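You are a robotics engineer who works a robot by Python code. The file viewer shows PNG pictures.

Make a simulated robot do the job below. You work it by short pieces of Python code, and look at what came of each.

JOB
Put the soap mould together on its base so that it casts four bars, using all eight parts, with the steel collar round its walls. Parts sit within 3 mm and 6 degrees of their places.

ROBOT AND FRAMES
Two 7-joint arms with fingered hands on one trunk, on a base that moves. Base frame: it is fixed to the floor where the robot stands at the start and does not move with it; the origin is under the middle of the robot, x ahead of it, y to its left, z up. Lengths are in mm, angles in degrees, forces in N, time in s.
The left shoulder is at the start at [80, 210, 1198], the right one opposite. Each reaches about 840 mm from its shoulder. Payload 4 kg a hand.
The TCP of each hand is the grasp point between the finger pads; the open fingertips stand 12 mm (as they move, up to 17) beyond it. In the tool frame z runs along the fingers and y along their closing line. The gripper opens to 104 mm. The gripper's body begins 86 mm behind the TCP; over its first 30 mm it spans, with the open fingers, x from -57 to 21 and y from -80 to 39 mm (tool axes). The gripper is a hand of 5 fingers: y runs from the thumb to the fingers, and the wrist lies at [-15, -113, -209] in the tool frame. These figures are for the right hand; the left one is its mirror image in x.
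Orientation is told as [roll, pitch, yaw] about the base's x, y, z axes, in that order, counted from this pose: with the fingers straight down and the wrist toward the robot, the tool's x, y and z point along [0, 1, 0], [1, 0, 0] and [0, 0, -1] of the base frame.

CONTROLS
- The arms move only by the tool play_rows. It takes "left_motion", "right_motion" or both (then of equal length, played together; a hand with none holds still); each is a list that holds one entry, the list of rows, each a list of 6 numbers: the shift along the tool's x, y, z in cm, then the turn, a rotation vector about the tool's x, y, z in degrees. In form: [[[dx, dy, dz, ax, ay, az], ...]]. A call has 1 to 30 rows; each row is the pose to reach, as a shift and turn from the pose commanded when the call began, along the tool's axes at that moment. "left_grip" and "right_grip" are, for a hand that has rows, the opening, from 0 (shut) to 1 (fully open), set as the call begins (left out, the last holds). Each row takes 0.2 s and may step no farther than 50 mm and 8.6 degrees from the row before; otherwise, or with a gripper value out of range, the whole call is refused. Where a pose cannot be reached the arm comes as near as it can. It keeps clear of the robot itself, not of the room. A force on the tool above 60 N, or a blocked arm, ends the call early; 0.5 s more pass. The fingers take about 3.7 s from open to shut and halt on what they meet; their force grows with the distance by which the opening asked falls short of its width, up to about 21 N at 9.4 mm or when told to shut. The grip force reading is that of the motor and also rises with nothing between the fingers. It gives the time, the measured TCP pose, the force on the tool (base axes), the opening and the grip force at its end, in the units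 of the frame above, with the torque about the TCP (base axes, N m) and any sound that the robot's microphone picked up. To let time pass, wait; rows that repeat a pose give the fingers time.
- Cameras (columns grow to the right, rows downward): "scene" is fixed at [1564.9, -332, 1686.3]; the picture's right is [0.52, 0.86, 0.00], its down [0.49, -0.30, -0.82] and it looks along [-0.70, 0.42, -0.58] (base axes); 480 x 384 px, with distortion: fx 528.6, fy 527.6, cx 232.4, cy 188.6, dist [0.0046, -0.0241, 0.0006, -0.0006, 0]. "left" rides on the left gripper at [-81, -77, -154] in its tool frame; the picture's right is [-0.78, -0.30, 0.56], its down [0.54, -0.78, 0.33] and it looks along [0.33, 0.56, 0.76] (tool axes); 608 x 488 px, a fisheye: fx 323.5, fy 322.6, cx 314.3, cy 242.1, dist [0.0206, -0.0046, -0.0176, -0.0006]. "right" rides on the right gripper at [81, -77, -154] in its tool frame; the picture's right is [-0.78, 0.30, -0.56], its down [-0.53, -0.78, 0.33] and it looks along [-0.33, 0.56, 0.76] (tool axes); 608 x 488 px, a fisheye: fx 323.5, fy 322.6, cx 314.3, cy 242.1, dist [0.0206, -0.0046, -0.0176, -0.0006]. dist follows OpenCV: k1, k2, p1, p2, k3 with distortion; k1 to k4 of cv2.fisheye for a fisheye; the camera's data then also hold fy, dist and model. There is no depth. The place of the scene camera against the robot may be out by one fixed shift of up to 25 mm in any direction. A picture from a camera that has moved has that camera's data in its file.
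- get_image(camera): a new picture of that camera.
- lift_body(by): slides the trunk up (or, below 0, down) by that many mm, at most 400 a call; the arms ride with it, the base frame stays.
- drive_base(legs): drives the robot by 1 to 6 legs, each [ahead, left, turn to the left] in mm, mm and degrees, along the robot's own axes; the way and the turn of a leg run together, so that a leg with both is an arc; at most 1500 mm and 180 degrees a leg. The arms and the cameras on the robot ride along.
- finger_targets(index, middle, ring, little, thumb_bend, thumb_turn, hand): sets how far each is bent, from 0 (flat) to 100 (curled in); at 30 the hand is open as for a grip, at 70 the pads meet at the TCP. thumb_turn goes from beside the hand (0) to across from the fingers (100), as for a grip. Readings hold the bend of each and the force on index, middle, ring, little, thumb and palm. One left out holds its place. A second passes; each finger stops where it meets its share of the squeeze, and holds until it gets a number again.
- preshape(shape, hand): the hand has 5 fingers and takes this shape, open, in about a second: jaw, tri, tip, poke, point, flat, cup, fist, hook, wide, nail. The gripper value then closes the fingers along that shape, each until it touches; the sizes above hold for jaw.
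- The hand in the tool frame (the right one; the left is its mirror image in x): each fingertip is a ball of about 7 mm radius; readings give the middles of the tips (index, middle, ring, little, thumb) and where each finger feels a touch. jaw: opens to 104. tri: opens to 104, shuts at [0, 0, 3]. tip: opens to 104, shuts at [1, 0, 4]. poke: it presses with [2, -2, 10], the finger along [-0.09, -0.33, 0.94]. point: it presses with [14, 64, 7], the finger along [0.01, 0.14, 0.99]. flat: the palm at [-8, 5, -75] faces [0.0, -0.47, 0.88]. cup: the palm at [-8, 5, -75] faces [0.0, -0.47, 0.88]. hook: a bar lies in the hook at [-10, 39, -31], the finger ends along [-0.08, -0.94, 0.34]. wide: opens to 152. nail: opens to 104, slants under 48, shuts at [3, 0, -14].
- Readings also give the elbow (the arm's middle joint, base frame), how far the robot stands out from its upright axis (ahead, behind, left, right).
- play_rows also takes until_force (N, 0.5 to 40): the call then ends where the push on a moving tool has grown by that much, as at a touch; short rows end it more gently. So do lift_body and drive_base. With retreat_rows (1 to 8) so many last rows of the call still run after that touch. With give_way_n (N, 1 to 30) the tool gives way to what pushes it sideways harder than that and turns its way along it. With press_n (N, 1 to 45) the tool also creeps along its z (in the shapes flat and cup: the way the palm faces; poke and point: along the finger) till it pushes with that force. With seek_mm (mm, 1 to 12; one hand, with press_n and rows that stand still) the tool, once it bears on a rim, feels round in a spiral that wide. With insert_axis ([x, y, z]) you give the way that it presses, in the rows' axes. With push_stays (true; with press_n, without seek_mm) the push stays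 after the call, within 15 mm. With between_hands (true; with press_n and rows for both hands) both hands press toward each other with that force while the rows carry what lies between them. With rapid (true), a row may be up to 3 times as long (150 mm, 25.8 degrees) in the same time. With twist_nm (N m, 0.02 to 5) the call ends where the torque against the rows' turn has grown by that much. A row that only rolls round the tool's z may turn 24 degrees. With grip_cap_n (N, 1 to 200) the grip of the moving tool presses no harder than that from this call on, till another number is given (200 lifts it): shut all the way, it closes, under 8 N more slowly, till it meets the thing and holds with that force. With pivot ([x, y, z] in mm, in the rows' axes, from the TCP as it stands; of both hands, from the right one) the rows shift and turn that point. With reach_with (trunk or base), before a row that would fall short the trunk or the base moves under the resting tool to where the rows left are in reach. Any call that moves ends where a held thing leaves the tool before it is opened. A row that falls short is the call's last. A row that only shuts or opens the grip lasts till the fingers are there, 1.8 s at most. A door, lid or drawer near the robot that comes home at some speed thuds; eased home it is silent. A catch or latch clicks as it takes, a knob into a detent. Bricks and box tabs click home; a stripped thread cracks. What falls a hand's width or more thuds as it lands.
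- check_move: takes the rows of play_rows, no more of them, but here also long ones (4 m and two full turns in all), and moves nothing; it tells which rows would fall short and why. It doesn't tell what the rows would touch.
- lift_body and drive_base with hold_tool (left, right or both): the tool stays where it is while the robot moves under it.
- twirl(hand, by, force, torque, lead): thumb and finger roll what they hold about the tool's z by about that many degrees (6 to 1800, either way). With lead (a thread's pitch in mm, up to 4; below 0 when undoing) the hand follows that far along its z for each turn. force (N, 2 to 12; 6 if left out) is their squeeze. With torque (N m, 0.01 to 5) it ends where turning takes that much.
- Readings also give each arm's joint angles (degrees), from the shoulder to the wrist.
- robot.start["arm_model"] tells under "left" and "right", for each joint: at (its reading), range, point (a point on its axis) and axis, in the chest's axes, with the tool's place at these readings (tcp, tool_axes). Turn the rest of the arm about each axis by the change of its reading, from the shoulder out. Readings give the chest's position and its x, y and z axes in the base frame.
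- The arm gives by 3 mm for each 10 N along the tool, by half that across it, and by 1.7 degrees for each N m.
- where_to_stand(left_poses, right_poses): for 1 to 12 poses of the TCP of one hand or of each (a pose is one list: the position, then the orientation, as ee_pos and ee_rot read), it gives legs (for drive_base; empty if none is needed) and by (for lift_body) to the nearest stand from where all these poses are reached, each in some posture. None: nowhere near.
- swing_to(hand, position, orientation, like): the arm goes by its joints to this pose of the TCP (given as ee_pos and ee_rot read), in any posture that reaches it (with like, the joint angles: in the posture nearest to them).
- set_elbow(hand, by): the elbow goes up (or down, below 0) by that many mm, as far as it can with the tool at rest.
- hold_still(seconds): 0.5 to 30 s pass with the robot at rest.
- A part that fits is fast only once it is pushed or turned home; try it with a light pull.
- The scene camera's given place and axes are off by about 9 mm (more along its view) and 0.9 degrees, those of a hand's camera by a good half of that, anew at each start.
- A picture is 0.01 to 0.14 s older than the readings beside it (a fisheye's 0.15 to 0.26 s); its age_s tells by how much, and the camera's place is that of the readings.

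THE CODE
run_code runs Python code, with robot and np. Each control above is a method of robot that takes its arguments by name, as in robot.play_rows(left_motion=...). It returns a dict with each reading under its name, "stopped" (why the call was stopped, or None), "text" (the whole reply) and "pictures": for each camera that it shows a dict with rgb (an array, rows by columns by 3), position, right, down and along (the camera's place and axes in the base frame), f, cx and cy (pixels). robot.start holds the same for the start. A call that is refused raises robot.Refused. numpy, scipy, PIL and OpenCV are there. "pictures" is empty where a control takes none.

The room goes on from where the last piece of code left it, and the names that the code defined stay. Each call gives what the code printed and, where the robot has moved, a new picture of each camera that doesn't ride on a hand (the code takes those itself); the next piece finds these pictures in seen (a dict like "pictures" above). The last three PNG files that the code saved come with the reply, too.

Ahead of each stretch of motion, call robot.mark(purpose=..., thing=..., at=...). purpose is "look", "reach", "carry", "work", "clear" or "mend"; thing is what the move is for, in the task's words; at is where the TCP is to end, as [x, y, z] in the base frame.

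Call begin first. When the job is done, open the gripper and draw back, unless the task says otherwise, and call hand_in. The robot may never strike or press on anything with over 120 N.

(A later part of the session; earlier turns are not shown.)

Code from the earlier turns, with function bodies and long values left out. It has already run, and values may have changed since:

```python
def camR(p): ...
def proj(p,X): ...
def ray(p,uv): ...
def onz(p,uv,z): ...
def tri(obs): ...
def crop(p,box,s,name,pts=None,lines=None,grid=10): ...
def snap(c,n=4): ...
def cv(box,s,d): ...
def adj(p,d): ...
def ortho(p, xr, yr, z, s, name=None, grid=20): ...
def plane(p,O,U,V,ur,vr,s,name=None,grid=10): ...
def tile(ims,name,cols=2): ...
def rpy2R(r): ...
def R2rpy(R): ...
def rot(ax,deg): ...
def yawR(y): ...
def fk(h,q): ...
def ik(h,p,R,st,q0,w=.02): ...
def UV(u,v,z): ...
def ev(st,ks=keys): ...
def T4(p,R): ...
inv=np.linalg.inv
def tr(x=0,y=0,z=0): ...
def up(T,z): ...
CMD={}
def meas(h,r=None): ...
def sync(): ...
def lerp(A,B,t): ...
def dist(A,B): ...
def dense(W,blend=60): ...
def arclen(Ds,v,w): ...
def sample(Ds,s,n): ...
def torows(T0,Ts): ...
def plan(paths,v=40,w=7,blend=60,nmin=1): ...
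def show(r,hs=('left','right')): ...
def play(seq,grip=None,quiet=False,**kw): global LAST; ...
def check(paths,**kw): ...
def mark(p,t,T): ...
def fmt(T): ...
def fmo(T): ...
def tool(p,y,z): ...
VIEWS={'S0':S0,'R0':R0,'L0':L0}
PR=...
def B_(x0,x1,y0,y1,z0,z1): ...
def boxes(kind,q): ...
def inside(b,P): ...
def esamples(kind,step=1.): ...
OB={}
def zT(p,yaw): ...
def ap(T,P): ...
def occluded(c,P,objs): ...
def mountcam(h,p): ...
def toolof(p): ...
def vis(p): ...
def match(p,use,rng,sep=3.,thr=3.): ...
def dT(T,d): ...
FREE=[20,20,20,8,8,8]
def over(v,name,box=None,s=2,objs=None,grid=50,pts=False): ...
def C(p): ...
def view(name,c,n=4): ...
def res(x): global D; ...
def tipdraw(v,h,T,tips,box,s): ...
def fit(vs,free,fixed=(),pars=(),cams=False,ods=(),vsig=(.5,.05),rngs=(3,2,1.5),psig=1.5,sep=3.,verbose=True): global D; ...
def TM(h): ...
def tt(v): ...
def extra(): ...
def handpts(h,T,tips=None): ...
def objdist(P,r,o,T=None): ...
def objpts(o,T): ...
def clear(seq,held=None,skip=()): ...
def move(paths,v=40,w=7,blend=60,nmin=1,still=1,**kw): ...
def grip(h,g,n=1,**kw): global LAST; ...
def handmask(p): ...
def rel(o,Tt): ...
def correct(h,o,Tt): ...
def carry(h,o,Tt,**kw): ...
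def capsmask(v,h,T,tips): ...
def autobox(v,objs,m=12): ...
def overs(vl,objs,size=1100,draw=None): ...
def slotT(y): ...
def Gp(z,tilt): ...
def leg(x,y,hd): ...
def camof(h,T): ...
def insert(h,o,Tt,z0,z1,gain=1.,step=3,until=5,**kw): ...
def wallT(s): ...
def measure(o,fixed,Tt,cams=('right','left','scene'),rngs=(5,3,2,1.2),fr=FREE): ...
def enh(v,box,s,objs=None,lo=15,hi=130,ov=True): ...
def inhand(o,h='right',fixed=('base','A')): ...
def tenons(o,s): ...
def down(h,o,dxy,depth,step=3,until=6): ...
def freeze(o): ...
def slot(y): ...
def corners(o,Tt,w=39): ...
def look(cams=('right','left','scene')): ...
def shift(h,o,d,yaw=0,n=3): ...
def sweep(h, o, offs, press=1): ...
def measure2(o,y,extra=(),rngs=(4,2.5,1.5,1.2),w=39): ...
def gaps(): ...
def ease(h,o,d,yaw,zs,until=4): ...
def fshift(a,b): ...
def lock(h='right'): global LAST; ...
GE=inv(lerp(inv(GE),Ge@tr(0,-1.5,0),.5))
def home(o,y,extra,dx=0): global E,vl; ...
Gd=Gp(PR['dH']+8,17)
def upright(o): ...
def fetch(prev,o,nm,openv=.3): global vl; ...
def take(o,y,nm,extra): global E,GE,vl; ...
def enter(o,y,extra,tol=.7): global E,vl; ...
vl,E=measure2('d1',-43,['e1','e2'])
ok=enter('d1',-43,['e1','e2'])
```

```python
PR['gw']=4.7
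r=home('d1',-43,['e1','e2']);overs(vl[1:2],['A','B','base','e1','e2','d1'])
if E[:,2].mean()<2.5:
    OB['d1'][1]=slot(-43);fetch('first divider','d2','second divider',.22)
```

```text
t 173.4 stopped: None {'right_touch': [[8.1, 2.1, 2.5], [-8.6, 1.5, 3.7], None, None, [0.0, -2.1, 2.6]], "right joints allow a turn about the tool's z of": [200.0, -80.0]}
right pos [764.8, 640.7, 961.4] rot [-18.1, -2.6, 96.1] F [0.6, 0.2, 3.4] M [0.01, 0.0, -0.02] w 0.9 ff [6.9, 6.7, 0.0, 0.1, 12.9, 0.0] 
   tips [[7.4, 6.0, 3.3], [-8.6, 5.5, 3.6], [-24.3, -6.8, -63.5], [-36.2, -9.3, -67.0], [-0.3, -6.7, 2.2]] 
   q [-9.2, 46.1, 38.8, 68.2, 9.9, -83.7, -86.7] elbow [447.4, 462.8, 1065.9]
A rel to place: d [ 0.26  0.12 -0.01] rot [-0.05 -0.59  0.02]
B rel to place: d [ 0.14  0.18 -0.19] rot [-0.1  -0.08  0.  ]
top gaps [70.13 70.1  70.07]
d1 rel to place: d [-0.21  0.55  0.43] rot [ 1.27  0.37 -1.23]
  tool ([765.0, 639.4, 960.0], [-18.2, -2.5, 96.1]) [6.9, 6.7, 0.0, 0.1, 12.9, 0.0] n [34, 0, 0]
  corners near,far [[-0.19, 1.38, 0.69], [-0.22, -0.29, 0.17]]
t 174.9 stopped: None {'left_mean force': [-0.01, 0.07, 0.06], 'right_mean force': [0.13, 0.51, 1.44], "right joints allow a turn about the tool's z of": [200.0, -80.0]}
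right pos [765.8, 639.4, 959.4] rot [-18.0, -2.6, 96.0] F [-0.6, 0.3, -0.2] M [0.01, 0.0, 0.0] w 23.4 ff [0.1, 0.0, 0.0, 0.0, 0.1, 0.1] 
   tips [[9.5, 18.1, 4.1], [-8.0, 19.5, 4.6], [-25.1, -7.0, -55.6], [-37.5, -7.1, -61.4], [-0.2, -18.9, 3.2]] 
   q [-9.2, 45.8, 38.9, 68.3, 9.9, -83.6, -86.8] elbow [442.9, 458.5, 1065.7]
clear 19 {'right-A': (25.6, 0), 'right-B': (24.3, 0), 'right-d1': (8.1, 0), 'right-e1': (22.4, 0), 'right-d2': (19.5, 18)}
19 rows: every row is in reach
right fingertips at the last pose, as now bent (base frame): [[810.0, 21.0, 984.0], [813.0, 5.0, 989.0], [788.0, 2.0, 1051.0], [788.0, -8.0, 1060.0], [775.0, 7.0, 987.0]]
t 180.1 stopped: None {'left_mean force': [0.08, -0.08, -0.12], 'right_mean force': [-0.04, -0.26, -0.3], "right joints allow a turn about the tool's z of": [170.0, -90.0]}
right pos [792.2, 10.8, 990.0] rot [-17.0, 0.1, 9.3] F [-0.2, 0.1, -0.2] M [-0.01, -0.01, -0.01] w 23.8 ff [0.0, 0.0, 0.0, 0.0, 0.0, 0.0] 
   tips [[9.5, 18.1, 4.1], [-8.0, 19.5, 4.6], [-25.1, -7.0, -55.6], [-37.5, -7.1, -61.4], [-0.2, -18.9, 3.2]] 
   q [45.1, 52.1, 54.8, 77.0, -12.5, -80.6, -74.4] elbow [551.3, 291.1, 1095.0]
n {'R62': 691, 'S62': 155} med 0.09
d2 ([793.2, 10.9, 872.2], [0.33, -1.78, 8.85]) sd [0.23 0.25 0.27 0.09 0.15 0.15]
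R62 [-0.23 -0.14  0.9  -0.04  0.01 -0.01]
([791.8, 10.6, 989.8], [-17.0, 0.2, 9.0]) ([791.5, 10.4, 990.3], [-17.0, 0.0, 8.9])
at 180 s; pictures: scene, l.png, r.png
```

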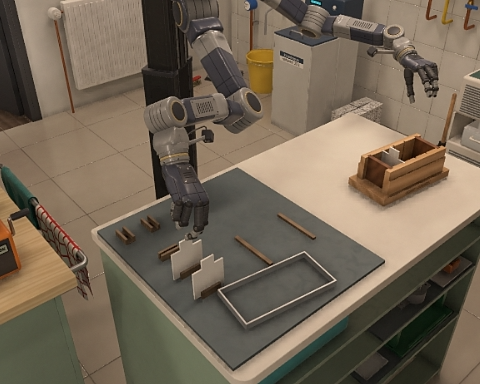

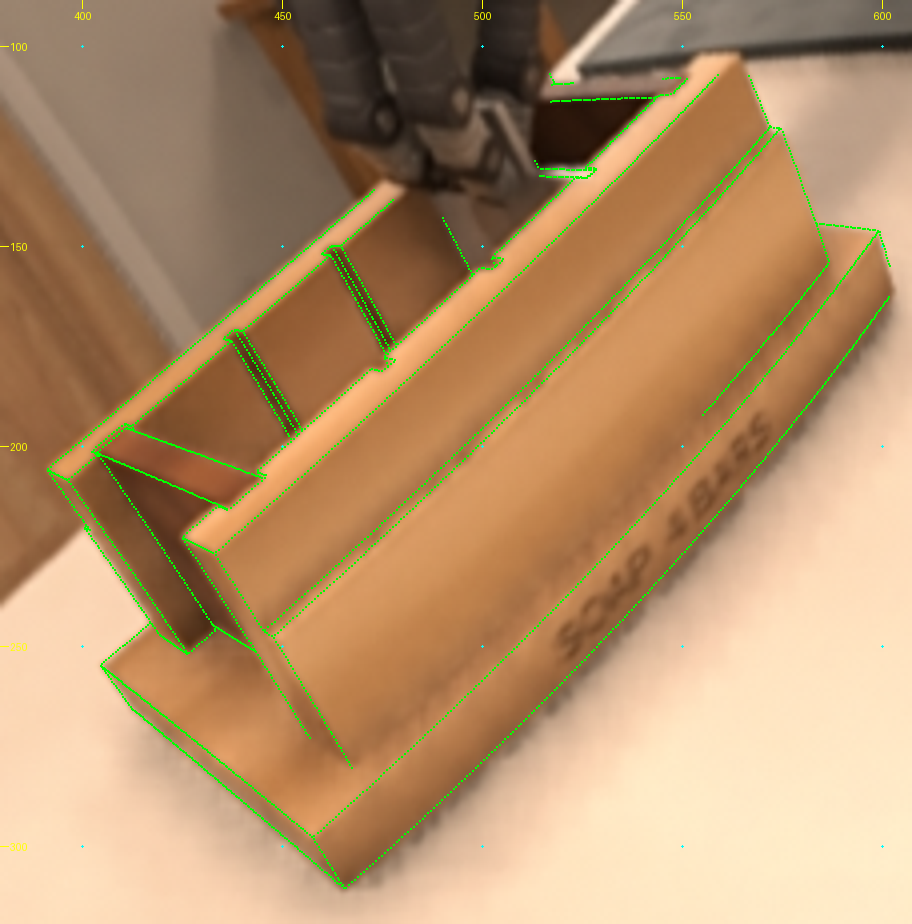

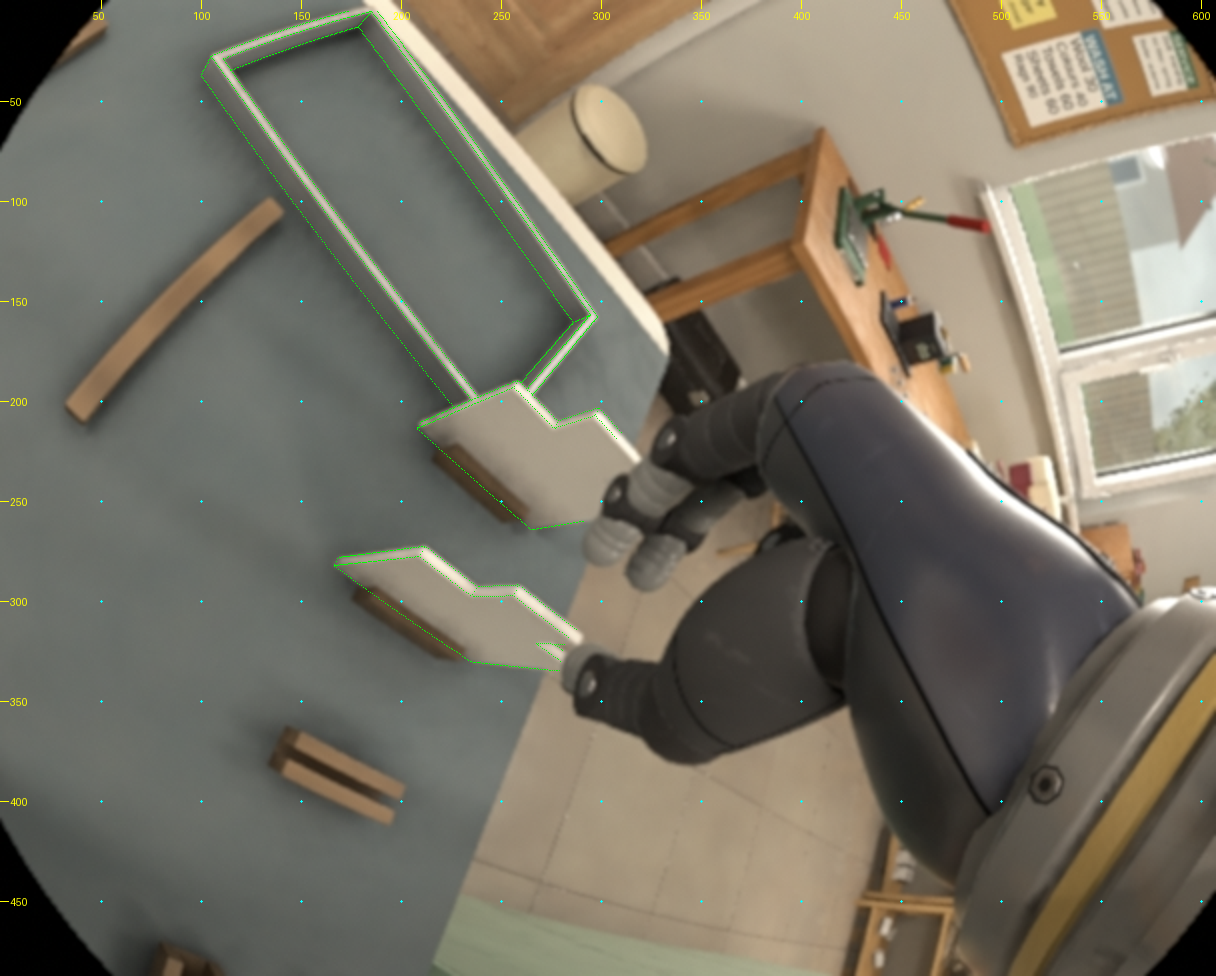

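```python
Th=up(slot(0),79)@Gd;sv=CMD['right'];CMD['right']=upright('d2')@Gd
clear(plan({'right':[up(CMD['right'],125),T4([790,330,1095],yawR(45)@rot([0,1,0],-17)),up(Th,50),Th]},v=42,w=8,blend=70),('right','d2',inv(Gd)));CMD['right']=sv
take('d2',0,'second divider',['e1','e2','d1'])
```

```text
clear 22 {'right-d3': (24.0, 0), 'held-table': (17.7, 0), 'held-d1': (38.2, 18), 'held-A': (9.1, 21), 'held-B': (9.3, 21)}
t 183.5 stopped: None {'left_mean force': [0.07, -0.11, 0.0], 'right_mean force': [0.12, -0.05, -0.05], 'right_touch': [[8.3, 1.1, 3.5], [-7.8, 1.1, 4.2], None, None, [-0.4, -3.5, 1.8]], "right joints allow a turn about the tool's z of": [160.0, -80.0]}
right pos [793.0, 9.6, 948.5] rot [-17.0, 0.1, 9.3] F [0.9, 0.1, 0.4] M [0.02, -0.03, 0.02] w 0.3 ff [5.9, 6.6, 0.0, 0.0, 12.1, 0.0] 
   tips [[8.4, 6.0, 4.0], [-8.0, 6.5, 4.8], [-24.5, -8.4, -61.5], [-35.8, -7.9, -67.8], [-0.6, -7.9, 2.2]] 
   q [45.1, 48.0, 56.2, 74.0, -9.3, -74.9, -75.4] elbow [535.5, 293.3, 1072.9]
lock [6.2, 6.6, 0.1, 0.0, 12.4, 0.0] [70.0, 70.0, 100.0, 100.0, 69.0, 100.0]
n {'R63': 575, 'S63': 153} med 0.12
d2 ([792.0, 11.5, 872.0], [1.23, -0.49, 8.65]) sd [0.45 0.48 0.45 0.33 0.34 0.3 ]
R63 [-0.27  0.97 -1.   -0.04  0.   -0.04]
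([-0.1, 0.7, 76.2], [-18.1, 0.8, 0.4])
clear 22 {'right-d3': (29.6, 0), 'held-table': (16.8, 0), 'held-d1': (38.2, 18), 'held-A': (9.1, 21), 'held-B': (9.3, 21)}
22 rows: every row is in reach
right fingertips at the last pose, as now bent (base frame): [[756.0, 689.0, 1032.0], [772.0, 689.0, 1038.0], [766.0, 677.0, 1106.0], [775.0, 676.0, 1113.0], [764.0, 675.0, 1036.0]]
t 190.4 stopped: None {'left_mean force': [-0.09, 0.05, 0.02], 'right_mean force': [0.01, 0.08, -0.29], 'right_touch': [[8.6, 0.8, 4.0], [-8.7, 1.0, 3.8], None, None, [-0.2, -3.0, 2.7]], "right joints allow a turn about the tool's z of": [170.0, -60.0]}
right pos [763.7, 684.5, 1038.9] rot [-18.2, 0.9, 92.8] F [-0.3, 0.0, -0.9] M [-0.02, 0.01, 0.03] w 1.1 ff [6.1, 6.3, 0.0, 0.0, 12.4, 0.0] 
   tips [[8.4, 6.0, 4.0], [-9.9, 4.4, 4.1], [-23.6, -7.2, -63.0], [-34.3, -9.0, -67.9], [-0.5, -8.0, 2.5]] 
   q [-12.1, 56.7, 33.4, 66.2, -0.2, -87.4, -74.7] elbow [457.7, 495.8, 1103.9]
A rel to place: d [ 0.4  -0.15  0.01] rot [-0.04 -0.44  0.06]
B rel to place: d [ 0.11 -0.04 -0.19] rot [-0.09  0.19 -0.1 ]
top gaps [70.37 70.11 69.85]
d2 rel to place: d [ 2.76 -1.69 78.35] rot [-2.11 -1.56 -1.96]
  tool ([763.2, 683.9, 1037.4], [-18.2, 1.0, 92.8]) [6.1, 6.3, 0.0, 0.0, 12.4, 0.0] n [117, 86, 10]
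  corners near,far [[2.8, -0.37, 77.25], [2.72, -3.0, 79.44]]
at 190 s; pictures: scene, t.png, r.png, l.png
```

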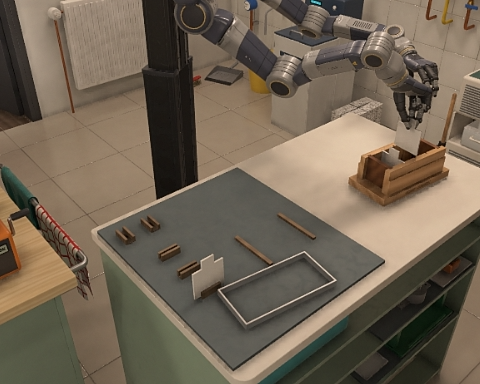

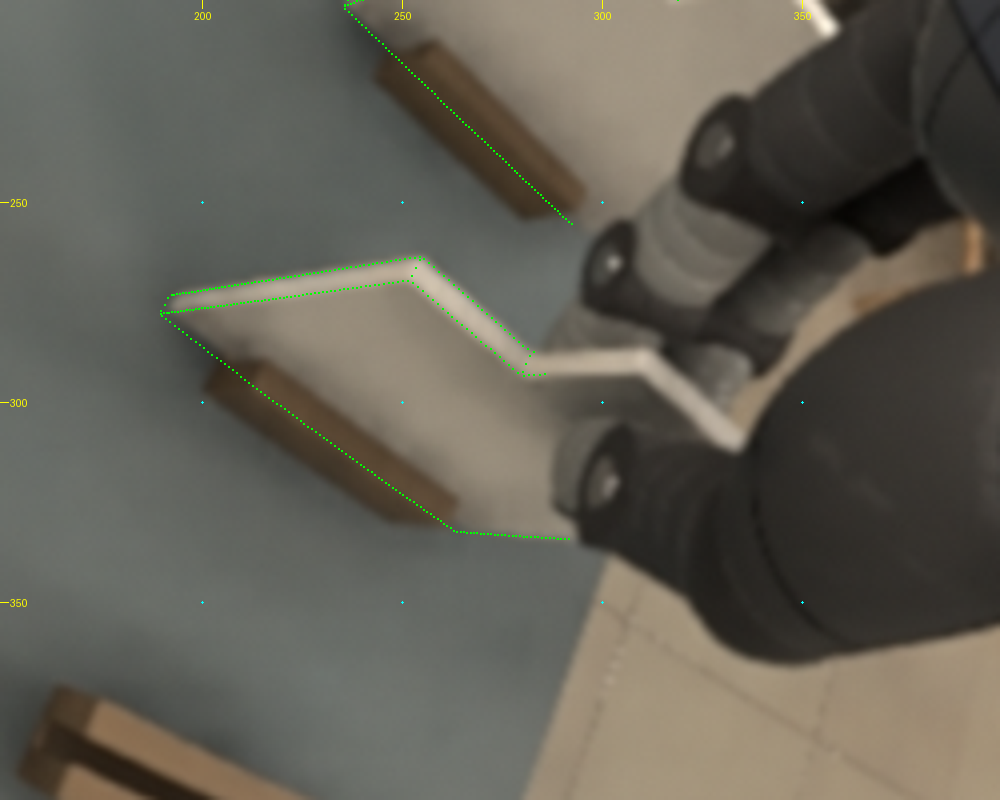

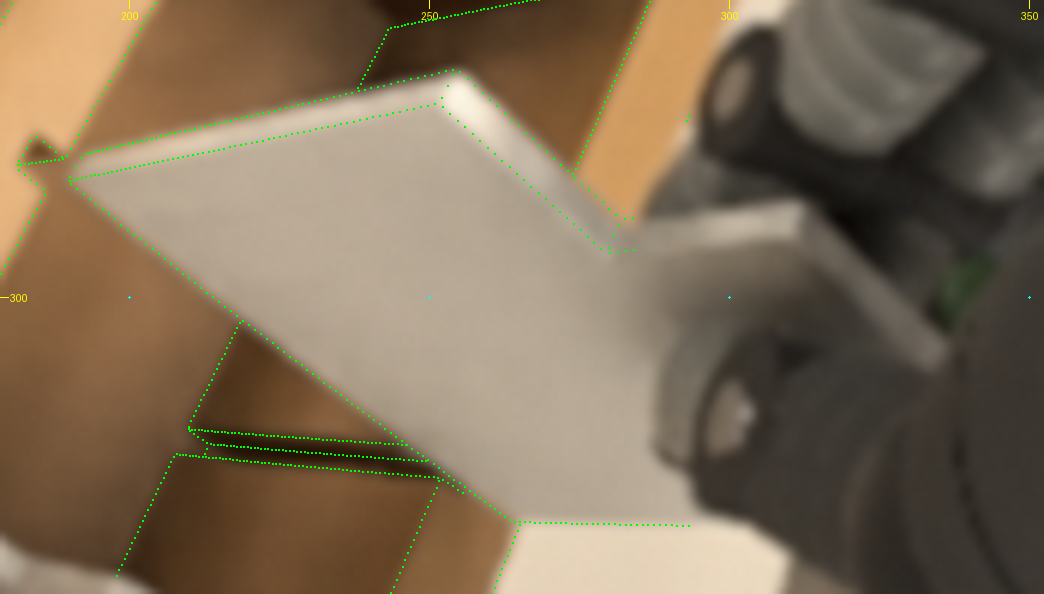

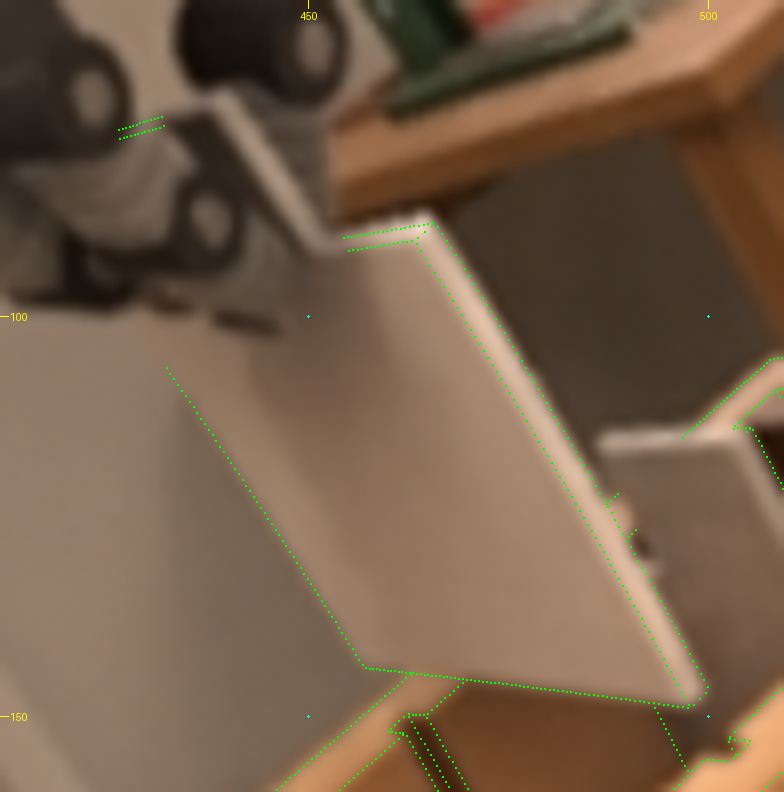

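```python
def seat(o,y,extra):
    global vl,E
    r=carry('right',o,dT(up(slot(y),72.3),np.array([0,.3,0,-1,-1,0])),v=4,w=1.7,still=2,quiet=True)
    vl,E=measure2(o,y,extra)
    ok=enter(o,y,extra);print(ok)
    if ok: home(o,y,extra)
    overs(vl[:2],['A','B','base',o]);return ok
ok=seat('d2',0,['e1','e2','d1'])
```

```text
A rel to place: d [ 0.44 -0.23  0.05] rot [-0.03 -0.4   0.04]
B rel to place: d [ 0.07 -0.22 -0.18] rot [-0.1   0.22 -0.1 ]
top gaps [70.44 70.21 69.97]
d2 rel to place: d [-0.66 -0.17 72.79] rot [-1.06 -0.66 -0.24]
  tool ([760.9, 683.7, 1032.0], [-17.5, -0.0, 94.6]) [6.1, 6.2, 0.0, 0.1, 12.4, 0.0] n [116, 90, 13]
  corners near,far [[-0.65, -0.01, 72.34], [-0.66, -0.33, 73.24]]
t 193.2 stopped: None {'right_touch': [[8.3, 1.7, 4.7], [-8.1, 1.1, 3.9], None, None, [0.1, -2.7, 3.3]], "right joints allow a turn about the tool's z of": [170.0, -60.0]}
right pos [762.2, 684.4, 1020.9] rot [-17.5, -0.2, 94.7] F [1.0, 0.0, 0.1] M [0.0, 0.01, -0.01] w 1.1 ff [6.0, 6.4, 0.0, 0.1, 12.4, 0.0] 
   tips [[8.4, 6.0, 4.0], [-9.9, 4.4, 4.1], [-23.6, -7.2, -63.0], [-34.3, -9.0, -67.9], [-0.5, -8.0, 2.5]] 
   q [-11.7, 55.0, 34.3, 65.4, 2.4, -86.4, -77.0] elbow [459.7, 488.2, 1096.8]
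A rel to place: d [ 0.45 -0.27  0.05] rot [-0.03 -0.61  0.1 ]
B rel to place: d [ 0.15 -0.2  -0.16] rot [-0.11  0.03 -0.09]
top gaps [70.44 70.13 69.81]
d2 rel to place: d [-3.100e-01 -6.000e-02  6.268e+01] rot [-0.42 -0.48 -0.18]
  tool ([760.8, 682.9, 1022.4], [-17.6, -0.0, 94.6]) [6.0, 6.4, 0.0, 0.1, 12.4, 0.0] n [99, 76, 7]
  corners near,far [[-0.3, 0.06, 62.35], [-0.31, -0.18, 63.0]]
True
resync right [3.8 0.6]
t 197.0 stopped: stopped in row 16 (right hand): the force on the tool changed by as much as was asked; the commanded pose now lies on the row's line, as far along as the tool got {'right_touch': [[7.3, 0.8, 3.3], [-8.1, 1.3, 4.0], None, None, [-0.3, -2.9, 2.9]], "right joints allow a turn about the tool's z of": [160.0, -60.0], 'stopped in row 16 (right hand)': "the force on the tool changed by as much as was asked; the commanded pose now lies on the row's line, as far along as the tool got"}
right pos [761.6, 684.0, 959.9] rot [-17.5, -1.1, 95.1] F [0.5, 0.2, 1.6] M [-0.02, 0.0, -0.02] w 1.1 ff [6.5, 6.8, 0.0, 0.0, 13.1, 0.0] 
   tips [[8.4, 6.0, 4.0], [-9.9, 4.4, 4.1], [-23.6, -7.2, -63.0], [-34.3, -9.0, -67.9], [0.7, -7.8, 2.0]] 
   q [-11.0, 49.6, 35.4, 61.4, 6.3, -78.4, -80.8] elbow [448.6, 474.3, 1078.3]
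A rel to place: d [ 0.49 -0.32  0.03] rot [-0.02 -0.58  0.06]
B rel to place: d [ 0.29 -0.24 -0.08] rot [-0.11 -0.26 -0.06]
top gaps [70.59 70.4  70.22]
d2 rel to place: d [ 0.08  0.56 -2.51] rot [-0.84  0.33 -0.81]
  tool ([762.9, 682.7, 959.1], [-17.6, -0.8, 95.0]) [6.5, 6.8, 0.0, 0.0, 13.1, 0.0] n [18, 0, 0]
  corners near,far [[0.08, 1.11, -2.29], [0.07, 0.01, -2.73]]
at 197 s; pictures: scene, r.png, l.png
```

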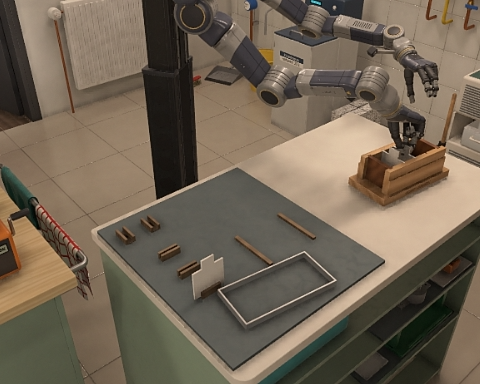

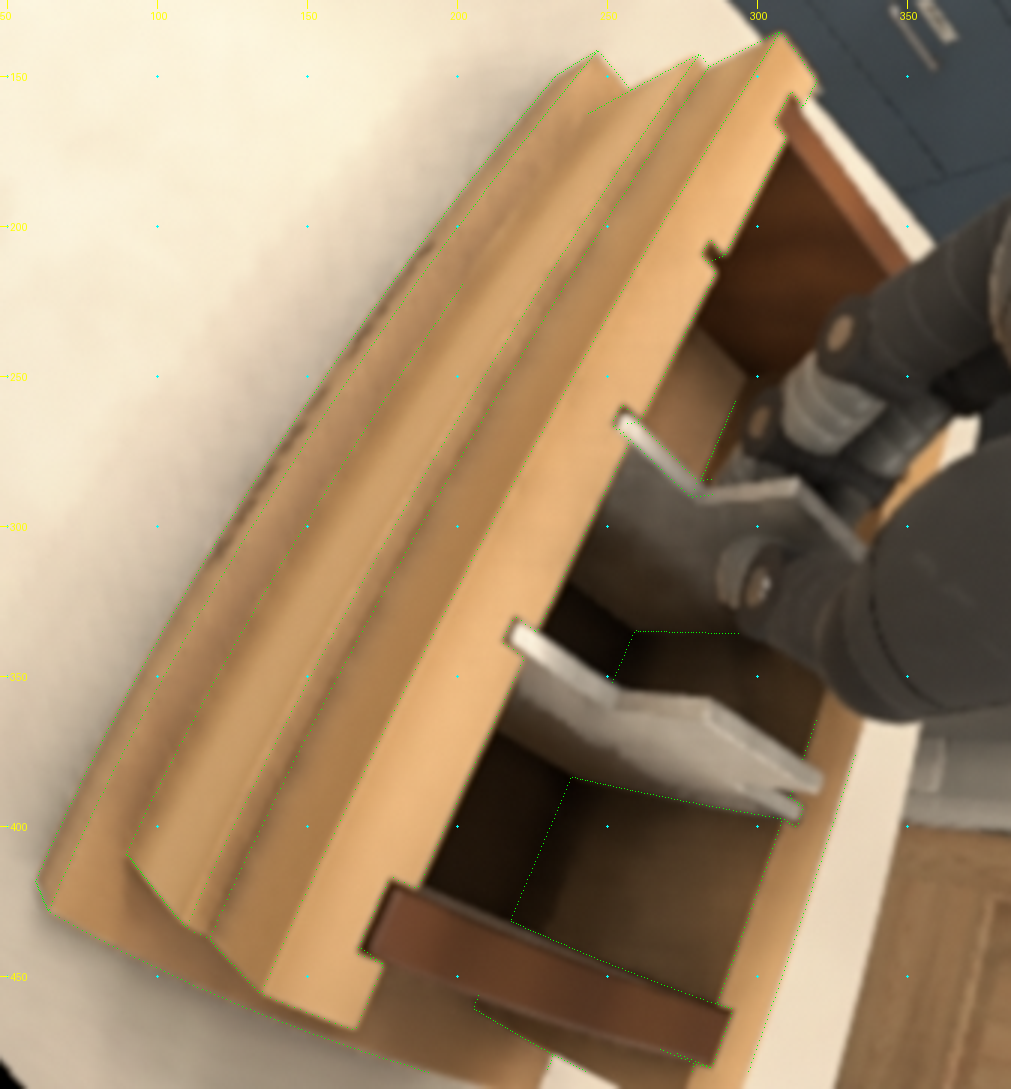

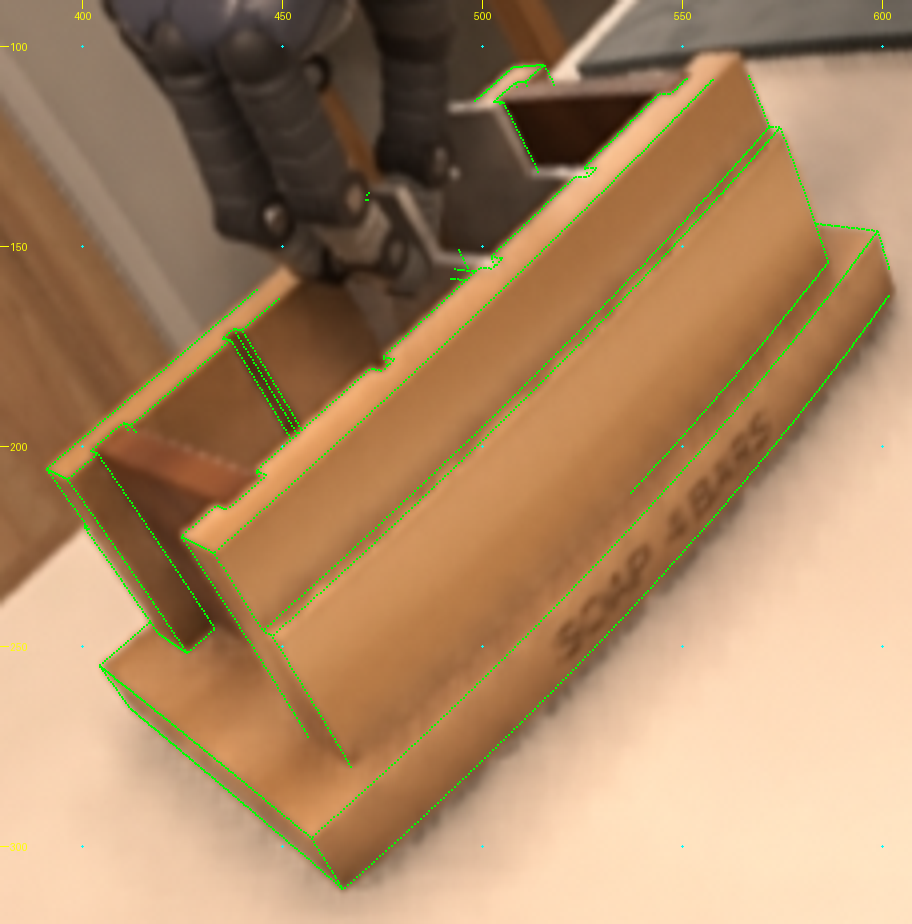

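```python
print({k:(v[0],fmo(v[1]) if isinstance(v[1],np.ndarray) else v[1]) for k,v in OB.items()})
print(PR)
```

```text
{'A': ('wall', ([798.5, 684.1, 883.0], [90.58, -0.03, -87.39])), 'B': ('wall', ([727.8, 681.1, 882.9], [89.74, 0.12, 92.49])), 'base': ('base', ([762.7, 682.9, 883.0], [-0.01, -0.0, 2.55])), 'd1': ('div', ([764.4, 640.2, 883.0], [0.0, 0.0, 92.45])), 'd2': ('div', ([762.7, 683.2, 880.5], [0.32, 0.84, 91.58])), 'd3': ('div', ([866.0, 22.6, 872.9], [0.13, -0.67, 9.29])), 'col': ('col', ([939.1, 146.8, 869.4], [-0.0, -0.0, 0.45])), 'mat': ('mat', ([767.9, 146.7, 864.4], [0.0, 0.0, 8.5])), 'e1': ('end', ([766.6, 591.2, 883.0], [0.0, 0.0, 92.17])), 'e2': ('end', ([758.5, 774.9, 883.0], [0.0, 0.0, 92.41])), 'A0': ('wall', ([677.6, 62.8, 888.8], [0.0, -0.09, 8.24])), 'B0': ('wall', ([608.5, 275.2, 889.2], [-0.13, -0.06, 8.64])), 'e1_0': ('end', ([597.1, 5.8, 873.4], [0.15, -0.19, 98.86])), 'e2_0': ('end', ([608.1, -63.9, 870.8], [0.04, 0.36, 98.59])), 'd1_0': ('div', ([719.4, -0.3, 872.5], [0.14, -1.76, 8.77])), 'd2_0': ('div', ([793.2, 10.9, 872.2], [0.33, -1.78, 8.85]))}
{'Lh': 110, 'H': np.float64(69.94080897191058), 'T1': np.float64(20.266564576682445), 'T2': 16, 'Hs': np.float64(45.7409330392764), 'gd': 5, 'gp': np.float64(43.01791016594802), 'gw': 4.7, 'ep': 92, 'ew': 12.9, 'tp': 66, 'tw': 29.5, 'tl': 14.8, 't0': 3.3, 't1': 12.7, 'bL': 130, 'bW': 65, 'bT': np.float64(20.243688255723526), 'mp': 66, 'mq': 43, 'mw': 31, 'mt': 11, 'eW': 78.5, 'eH': 68.8, 'eT': 11.5, 'dW': np.float64(78.50232520583877), 'dH': np.float64(68.83663144343491), 'dT': np.float64(3.923233377200286), 'dw': np.float64(31.644912647519387), 'dh': np.float64(21.889584285592452), 'cL': np.float64(114.63463295414958), 'cW': np.float64(55.92960109001383), 'cT': np.float64(4.277661723928358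), 'cH': np.float64(14.21382992073911), 'mU': np.float64(259.46480253434015), 'mV': np.float64(223.38888840799518), 'mT': np.float64(1.7063919264564178)}
at 197 s; pictures: none, as the robot has not moved
```

```python
OB['d2'][1]=slot(0); fetch('second divider','d3','third divider',.18)
```

```text
t 198.5 stopped: None {'left_mean force': [0.05, -0.29, -0.07], 'right_mean force': [-0.18, 0.13, 0.67], "right joints allow a turn about the tool's z of": [160.0, -60.0]}
right pos [762.9, 683.3, 959.6] rot [-17.5, -1.0, 95.1] F [-0.7, -1.0, 0.7] M [0.0, 0.04, -0.02] w 19.7 ff [0.1, 0.0, 0.1, 0.0, 0.0, 0.0] 
   tips [[8.8, 16.6, 3.7], [-8.7, 17.0, 4.9], [-25.2, -6.9, -56.9], [-36.8, -7.7, -62.5], [-0.4, -16.8, 2.8]] 
   q [-11.0, 49.5, 35.4, 61.4, 6.3, -78.4, -80.9] elbow [448.6, 474.3, 1078.3]
clear 20 {'right-A': (25.2, 0), 'right-B': (24.4, 0), 'right-d1': (12.8, 0), 'right-d2': (6.6, 0), 'right-d3': (19.0, 19)}
20 rows: every row is in reach
right fingertips at the last pose, as now bent (base frame): [[880.0, 33.0, 984.0], [884.0, 16.0, 990.0], [860.0, 14.0, 1053.0], [861.0, 4.0, 1061.0], [848.0, 19.0, 988.0]]
t 203.6 stopped: None {'left_mean force': [-0.17, 0.06, -0.1], 'right_mean force': [0.06, 0.05, -0.02], "right joints allow a turn about the tool's z of": [120.0, -50.0]}
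right pos [866.5, 21.5, 992.1] rot [-16.8, 0.0, 9.5] F [0.4, 0.4, 0.9] M [-0.04, -0.02, 0.03] w 19.9 ff [0.1, 0.0, 0.0, 0.0, 0.0, 0.0] 
   tips [[8.8, 16.6, 3.7], [-8.7, 17.0, 4.9], [-25.5, -6.8, -55.5], [-36.8, -7.7, -62.5], [-0.4, -16.8, 2.8]] 
   q [47.8, 58.4, 48.9, 60.3, -16.1, -71.4, -66.4] elbow [566.9, 277.4, 1116.0]
n {'R68': 1020, 'S68': 150} med 0.12
d3 ([866.7, 22.5, 873.1], [0.0, -1.79, 8.88]) sd [0.24 0.23 0.27 0.09 0.17 0.15]
R68 [-1.89  0.99  0.03  0.06  0.04 -0.03]
([865.3, 21.3, 990.8], [-16.9, 0.1, 9.4]) ([865.2, 22.3, 991.1], [-17.0, 0.0, 9.3])
at 204 s; pictures: scene, r.png
```

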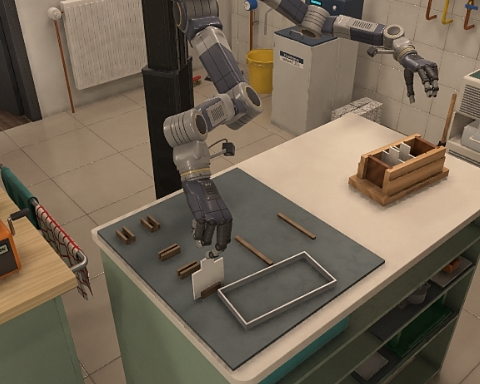

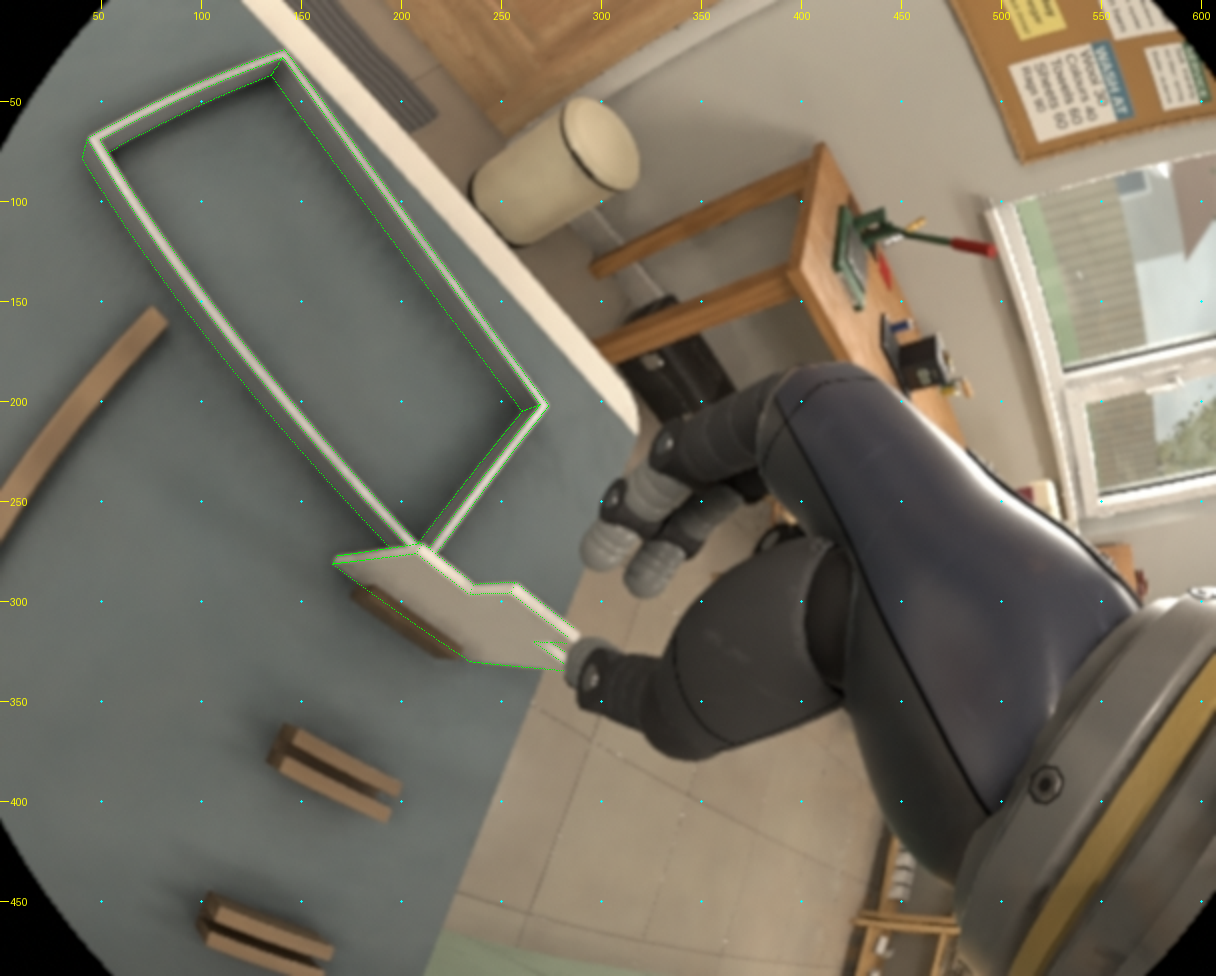

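```python
take('d3',43,'third divider',['e1','e2','d1','d2'])
```

```text
t 207.0 stopped: None {'left_mean force': [0.02, 0.02, 0.06], 'right_mean force': [0.11, 0.26, 0.25], 'right_touch': [[9.1, 0.4, 3.2], [-9.9, -0.4, 4.0], None, None, [0.2, -3.9, 1.5]], "right joints allow a turn about the tool's z of": [120.0, -50.0]}
right pos [865.0, 23.2, 949.2] rot [-17.0, -0.2, 9.1] F [0.1, -0.2, -0.2] M [-0.03, -0.03, 0.03] w 0.6 ff [6.3, 6.5, 0.0, 0.0, 12.5, 0.0] 
   tips [[7.8, 5.2, 4.5], [-9.8, 5.5, 4.0], [-24.5, -6.2, -62.2], [-36.6, -7.3, -68.2], [-0.1, -9.6, 2.4]] 
   q [47.0, 54.8, 51.4, 58.1, -14.6, -65.3, -67.7] elbow [558.4, 283.4, 1101.8]
lock [5.5, 6.9, 0.0, 0.0, 12.2, 0.0] [71.0, 71.0, 100.0, 100.0, 68.0, 100.0]
n {'R69': 1052, 'S69': 142} med 0.15
d3 ([866.5, 23.3, 873.1], [0.96, -2.5, 8.8]) sd [0.53 0.57 0.46 0.41 0.45 0.28]
R69 [ 0.29  0.7  -0.34  0.11  0.1   0.04]
([1.2, 2.3, 75.4], [-18.1, 2.4, 0.1])
clear 23 {'held-table': (18.5, 0), 'held-col': (16.9, 0), 'held-d1': (39.9, 18), 'held-d2': (38.2, 19), 'held-A': (9.1, 22), 'held-B': (9.2, 22)}
23 rows: every row is in reach
right fingertips at the last pose, as now bent (base frame): [[753.0, 733.0, 1031.0], [770.0, 734.0, 1035.0], [764.0, 725.0, 1105.0], [773.0, 723.0, 1112.0], [761.0, 719.0, 1035.0]]
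t 213.7 stopped: None {'left_mean force': [0.0, 0.03, 0.21], 'right_mean force': [-0.05, 0.32, 0.11], 'right_touch': [[9.2, 1.2, 3.4], [-10.5, -0.3, 3.9], None, None, [-0.1, -4.0, 2.8]], "right joints allow a turn about the tool's z of": [140.0, -40.0]}
right pos [761.3, 727.0, 1037.5] rot [-18.1, 2.2, 92.0] F [0.6, 0.1, 0.6] M [0.02, 0.02, 0.01] w 1.8 ff [5.9, 6.2, 0.0, 0.0, 12.1, 0.1] 
   tips [[8.3, 6.1, 3.0], [-9.8, 5.5, 4.0], [-25.9, -6.2, -63.6], [-36.4, -9.1, -67.9], [-0.1, -9.6, 2.4]] 
   q [-13.5, 60.6, 30.4, 57.3, -3.1, -81.8, -69.2] elbow [463.3, 503.0, 1119.8]
A rel to place: d [ 0.49 -0.21  0.03] rot [-0.02 -0.52  0.05]
B rel to place: d [ 0.   -0.09 -0.09] rot [-0.11  0.17 -0.2 ]
top gaps [70.65 70.24 69.84]
d3 rel to place: d [ 4.21 -1.13 76.85] rot [-5.41  3.38 -2.25]
  tool ([760.2, 729.4, 1035.4], [-18.1, 2.5, 92.0]) [5.9, 6.2, 0.0, 0.0, 12.1, 0.1] n [71, 41, 11]
  corners near,far [[4.31, 0.51, 79.06], [4.11, -2.76, 74.64]]
at 214 s; pictures: scene, t.png, r.png, l.png
```

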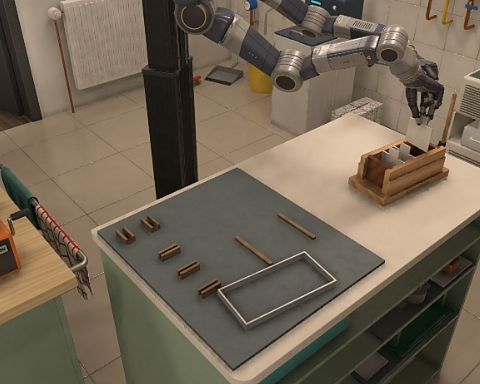

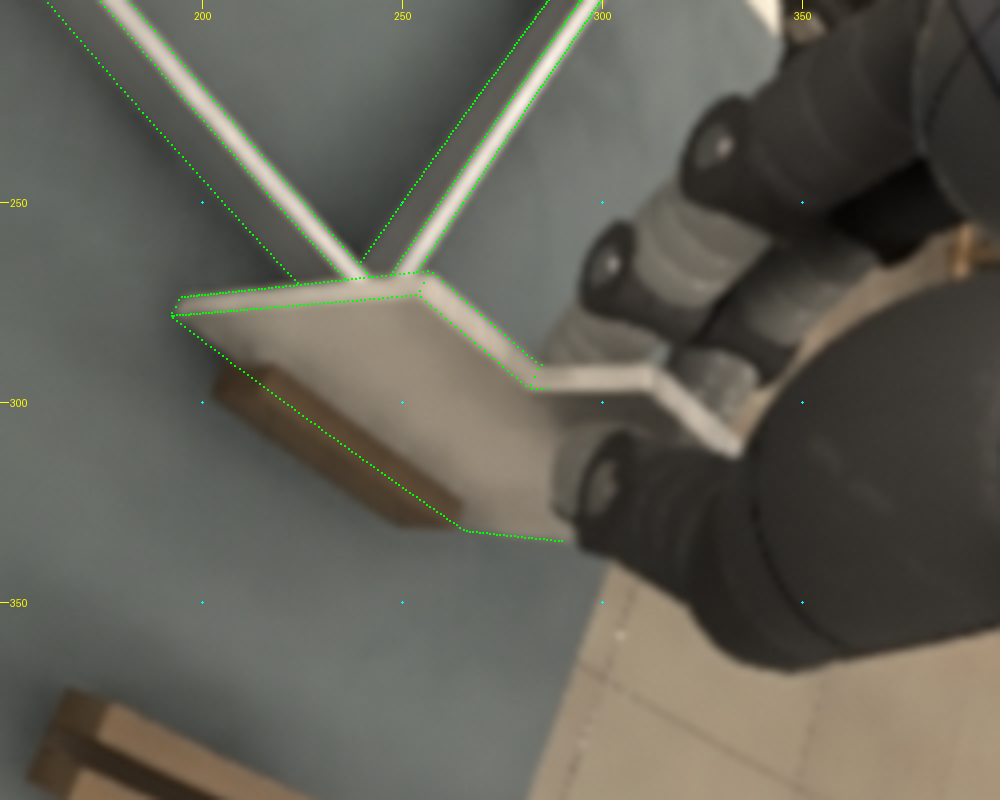

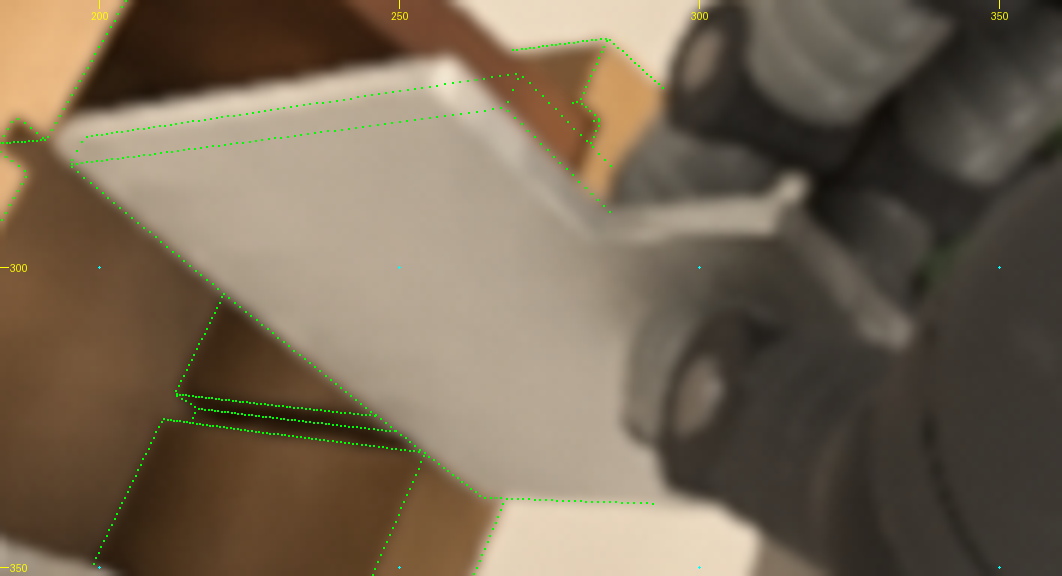

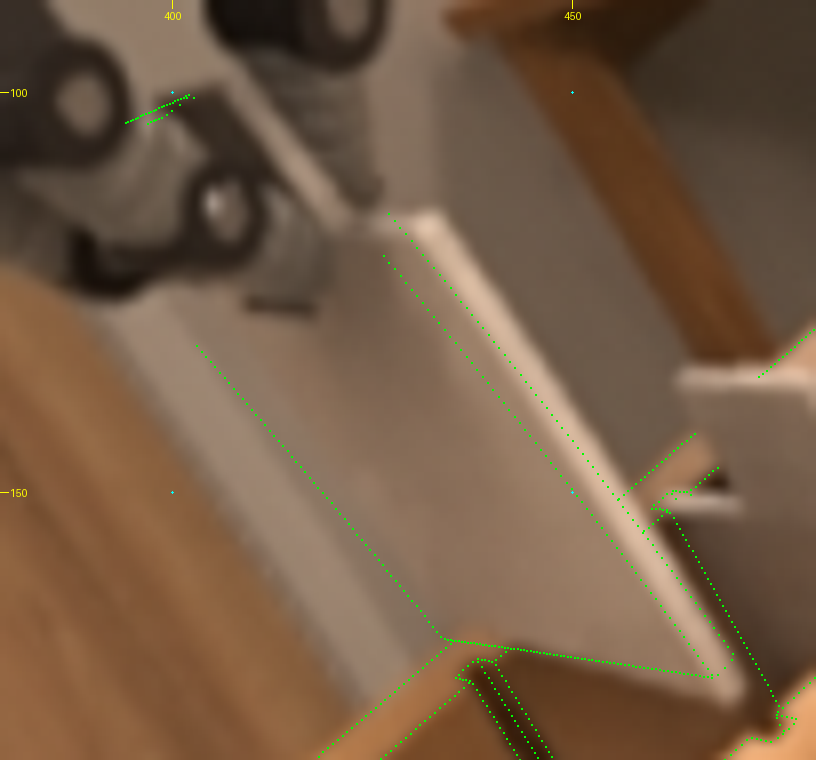

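```python
o='d3';Tt_=tt(vl[0]);res=[]
for a in (-4,-2,0,2,4,6):
    for b in (-2,0,2):
        OB[o][1]=Tt_@T4([0,0,0],rot([1,0,0],a)@rot([0,1,0],b))@GE
        try:
            fit(vl[:2],{o:[2,2,2,2,2,2]},fixed=['base','A','B','d1','d2','e2'],rngs=(4,2.5,1.5),verbose=False,vsig=None)
        except Exception as e: continue
        n=[sum(len(m[1]) for m in VIEWS[v]['M'] if m[0]==o) for v in vl[:2]]
        res.append((sum(n),a,b,OB[o][1].copy()));print(a,b,n,fmo(OB[o][1]))
best=max(res,key=lambda t:t[0]);OB[o][1]=best[3]
vl,E=measure2(o,43,['e1','e2','d1','d2'],rngs=(2.5,1.5,1.2));overs(vl[:2],[o],draw=['A','B','base',o])
```

```text
-4 -2 [72, 60] ([763.9, 729.3, 960.3], [-1.32, 1.07, 92.9])
-4 0 [49, 80] ([759.7, 730.3, 958.5], [2.71, 0.06, 93.16])
-4 2 [53, 81] ([758.7, 730.6, 958.0], [3.87, -0.36, 93.09])
-2 -2 [77, 85] ([763.1, 728.5, 959.3], [-0.39, 2.08, 93.13])
-2 0 [75, 86] ([762.9, 728.5, 959.2], [-0.21, 2.05, 93.12])
-2 2 [48, 49] ([756.9, 730.2, 962.1], [2.24, -0.66, 95.21])
0 -2 [87, 81] ([763.2, 728.2, 959.0], [-0.53, 2.31, 92.9])
0 0 [86, 71] ([762.9, 727.9, 958.6], [-0.17, 2.51, 92.72])
0 2 [91, 69] ([762.6, 727.6, 958.5], [0.26, 2.69, 92.52])
2 -2 [111, 68] ([762.9, 725.1, 959.6], [-0.31, 2.5, 88.57])
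2 0 [111, 68] ([762.8, 725.1, 959.5], [-0.2, 2.51, 88.59])
2 2 [110, 70] ([762.7, 725.1, 959.5], [-0.11, 2.51, 88.59])
4 -2 [112, 69] ([762.9, 725.1, 959.6], [-0.31, 2.5, 88.57])
4 0 [112, 67] ([762.8, 725.1, 959.5], [-0.2, 2.52, 88.59])
4 2 [112, 69] ([762.7, 725.1, 959.5], [-0.09, 2.52, 88.6])
6 -2 [114, 66] ([762.9, 725.1, 959.6], [-0.36, 2.54, 88.54])
6 0 [113, 66] ([762.8, 725.1, 959.5], [-0.2, 2.53, 88.58])
6 2 [84, 37] ([759.9, 723.2, 963.3], [0.17, 2.86, 89.69])
A rel to place: d [ 0.47 -0.19  0.03] rot [-0.02 -0.52  0.04]
B rel to place: d [-0.11 -0.07 -0.1 ] rot [-0.13  0.25 -0.22]
top gaps [70.65 70.23 69.82]
d3 rel to place: d [ 1.86 -0.78 76.53] rot [-2.52 -0.13 -3.76]
  tool ([760.2, 729.3, 1035.4], [-18.1, 2.5, 92.0]) [5.9, 6.2, 0.0, 0.0, 12.1, 0.1] n [113, 65, 15]
  corners near,far [[1.96, 1.77, 76.38], [1.77, -3.33, 76.69]]
at 214 s; pictures: r.png, l.png
```

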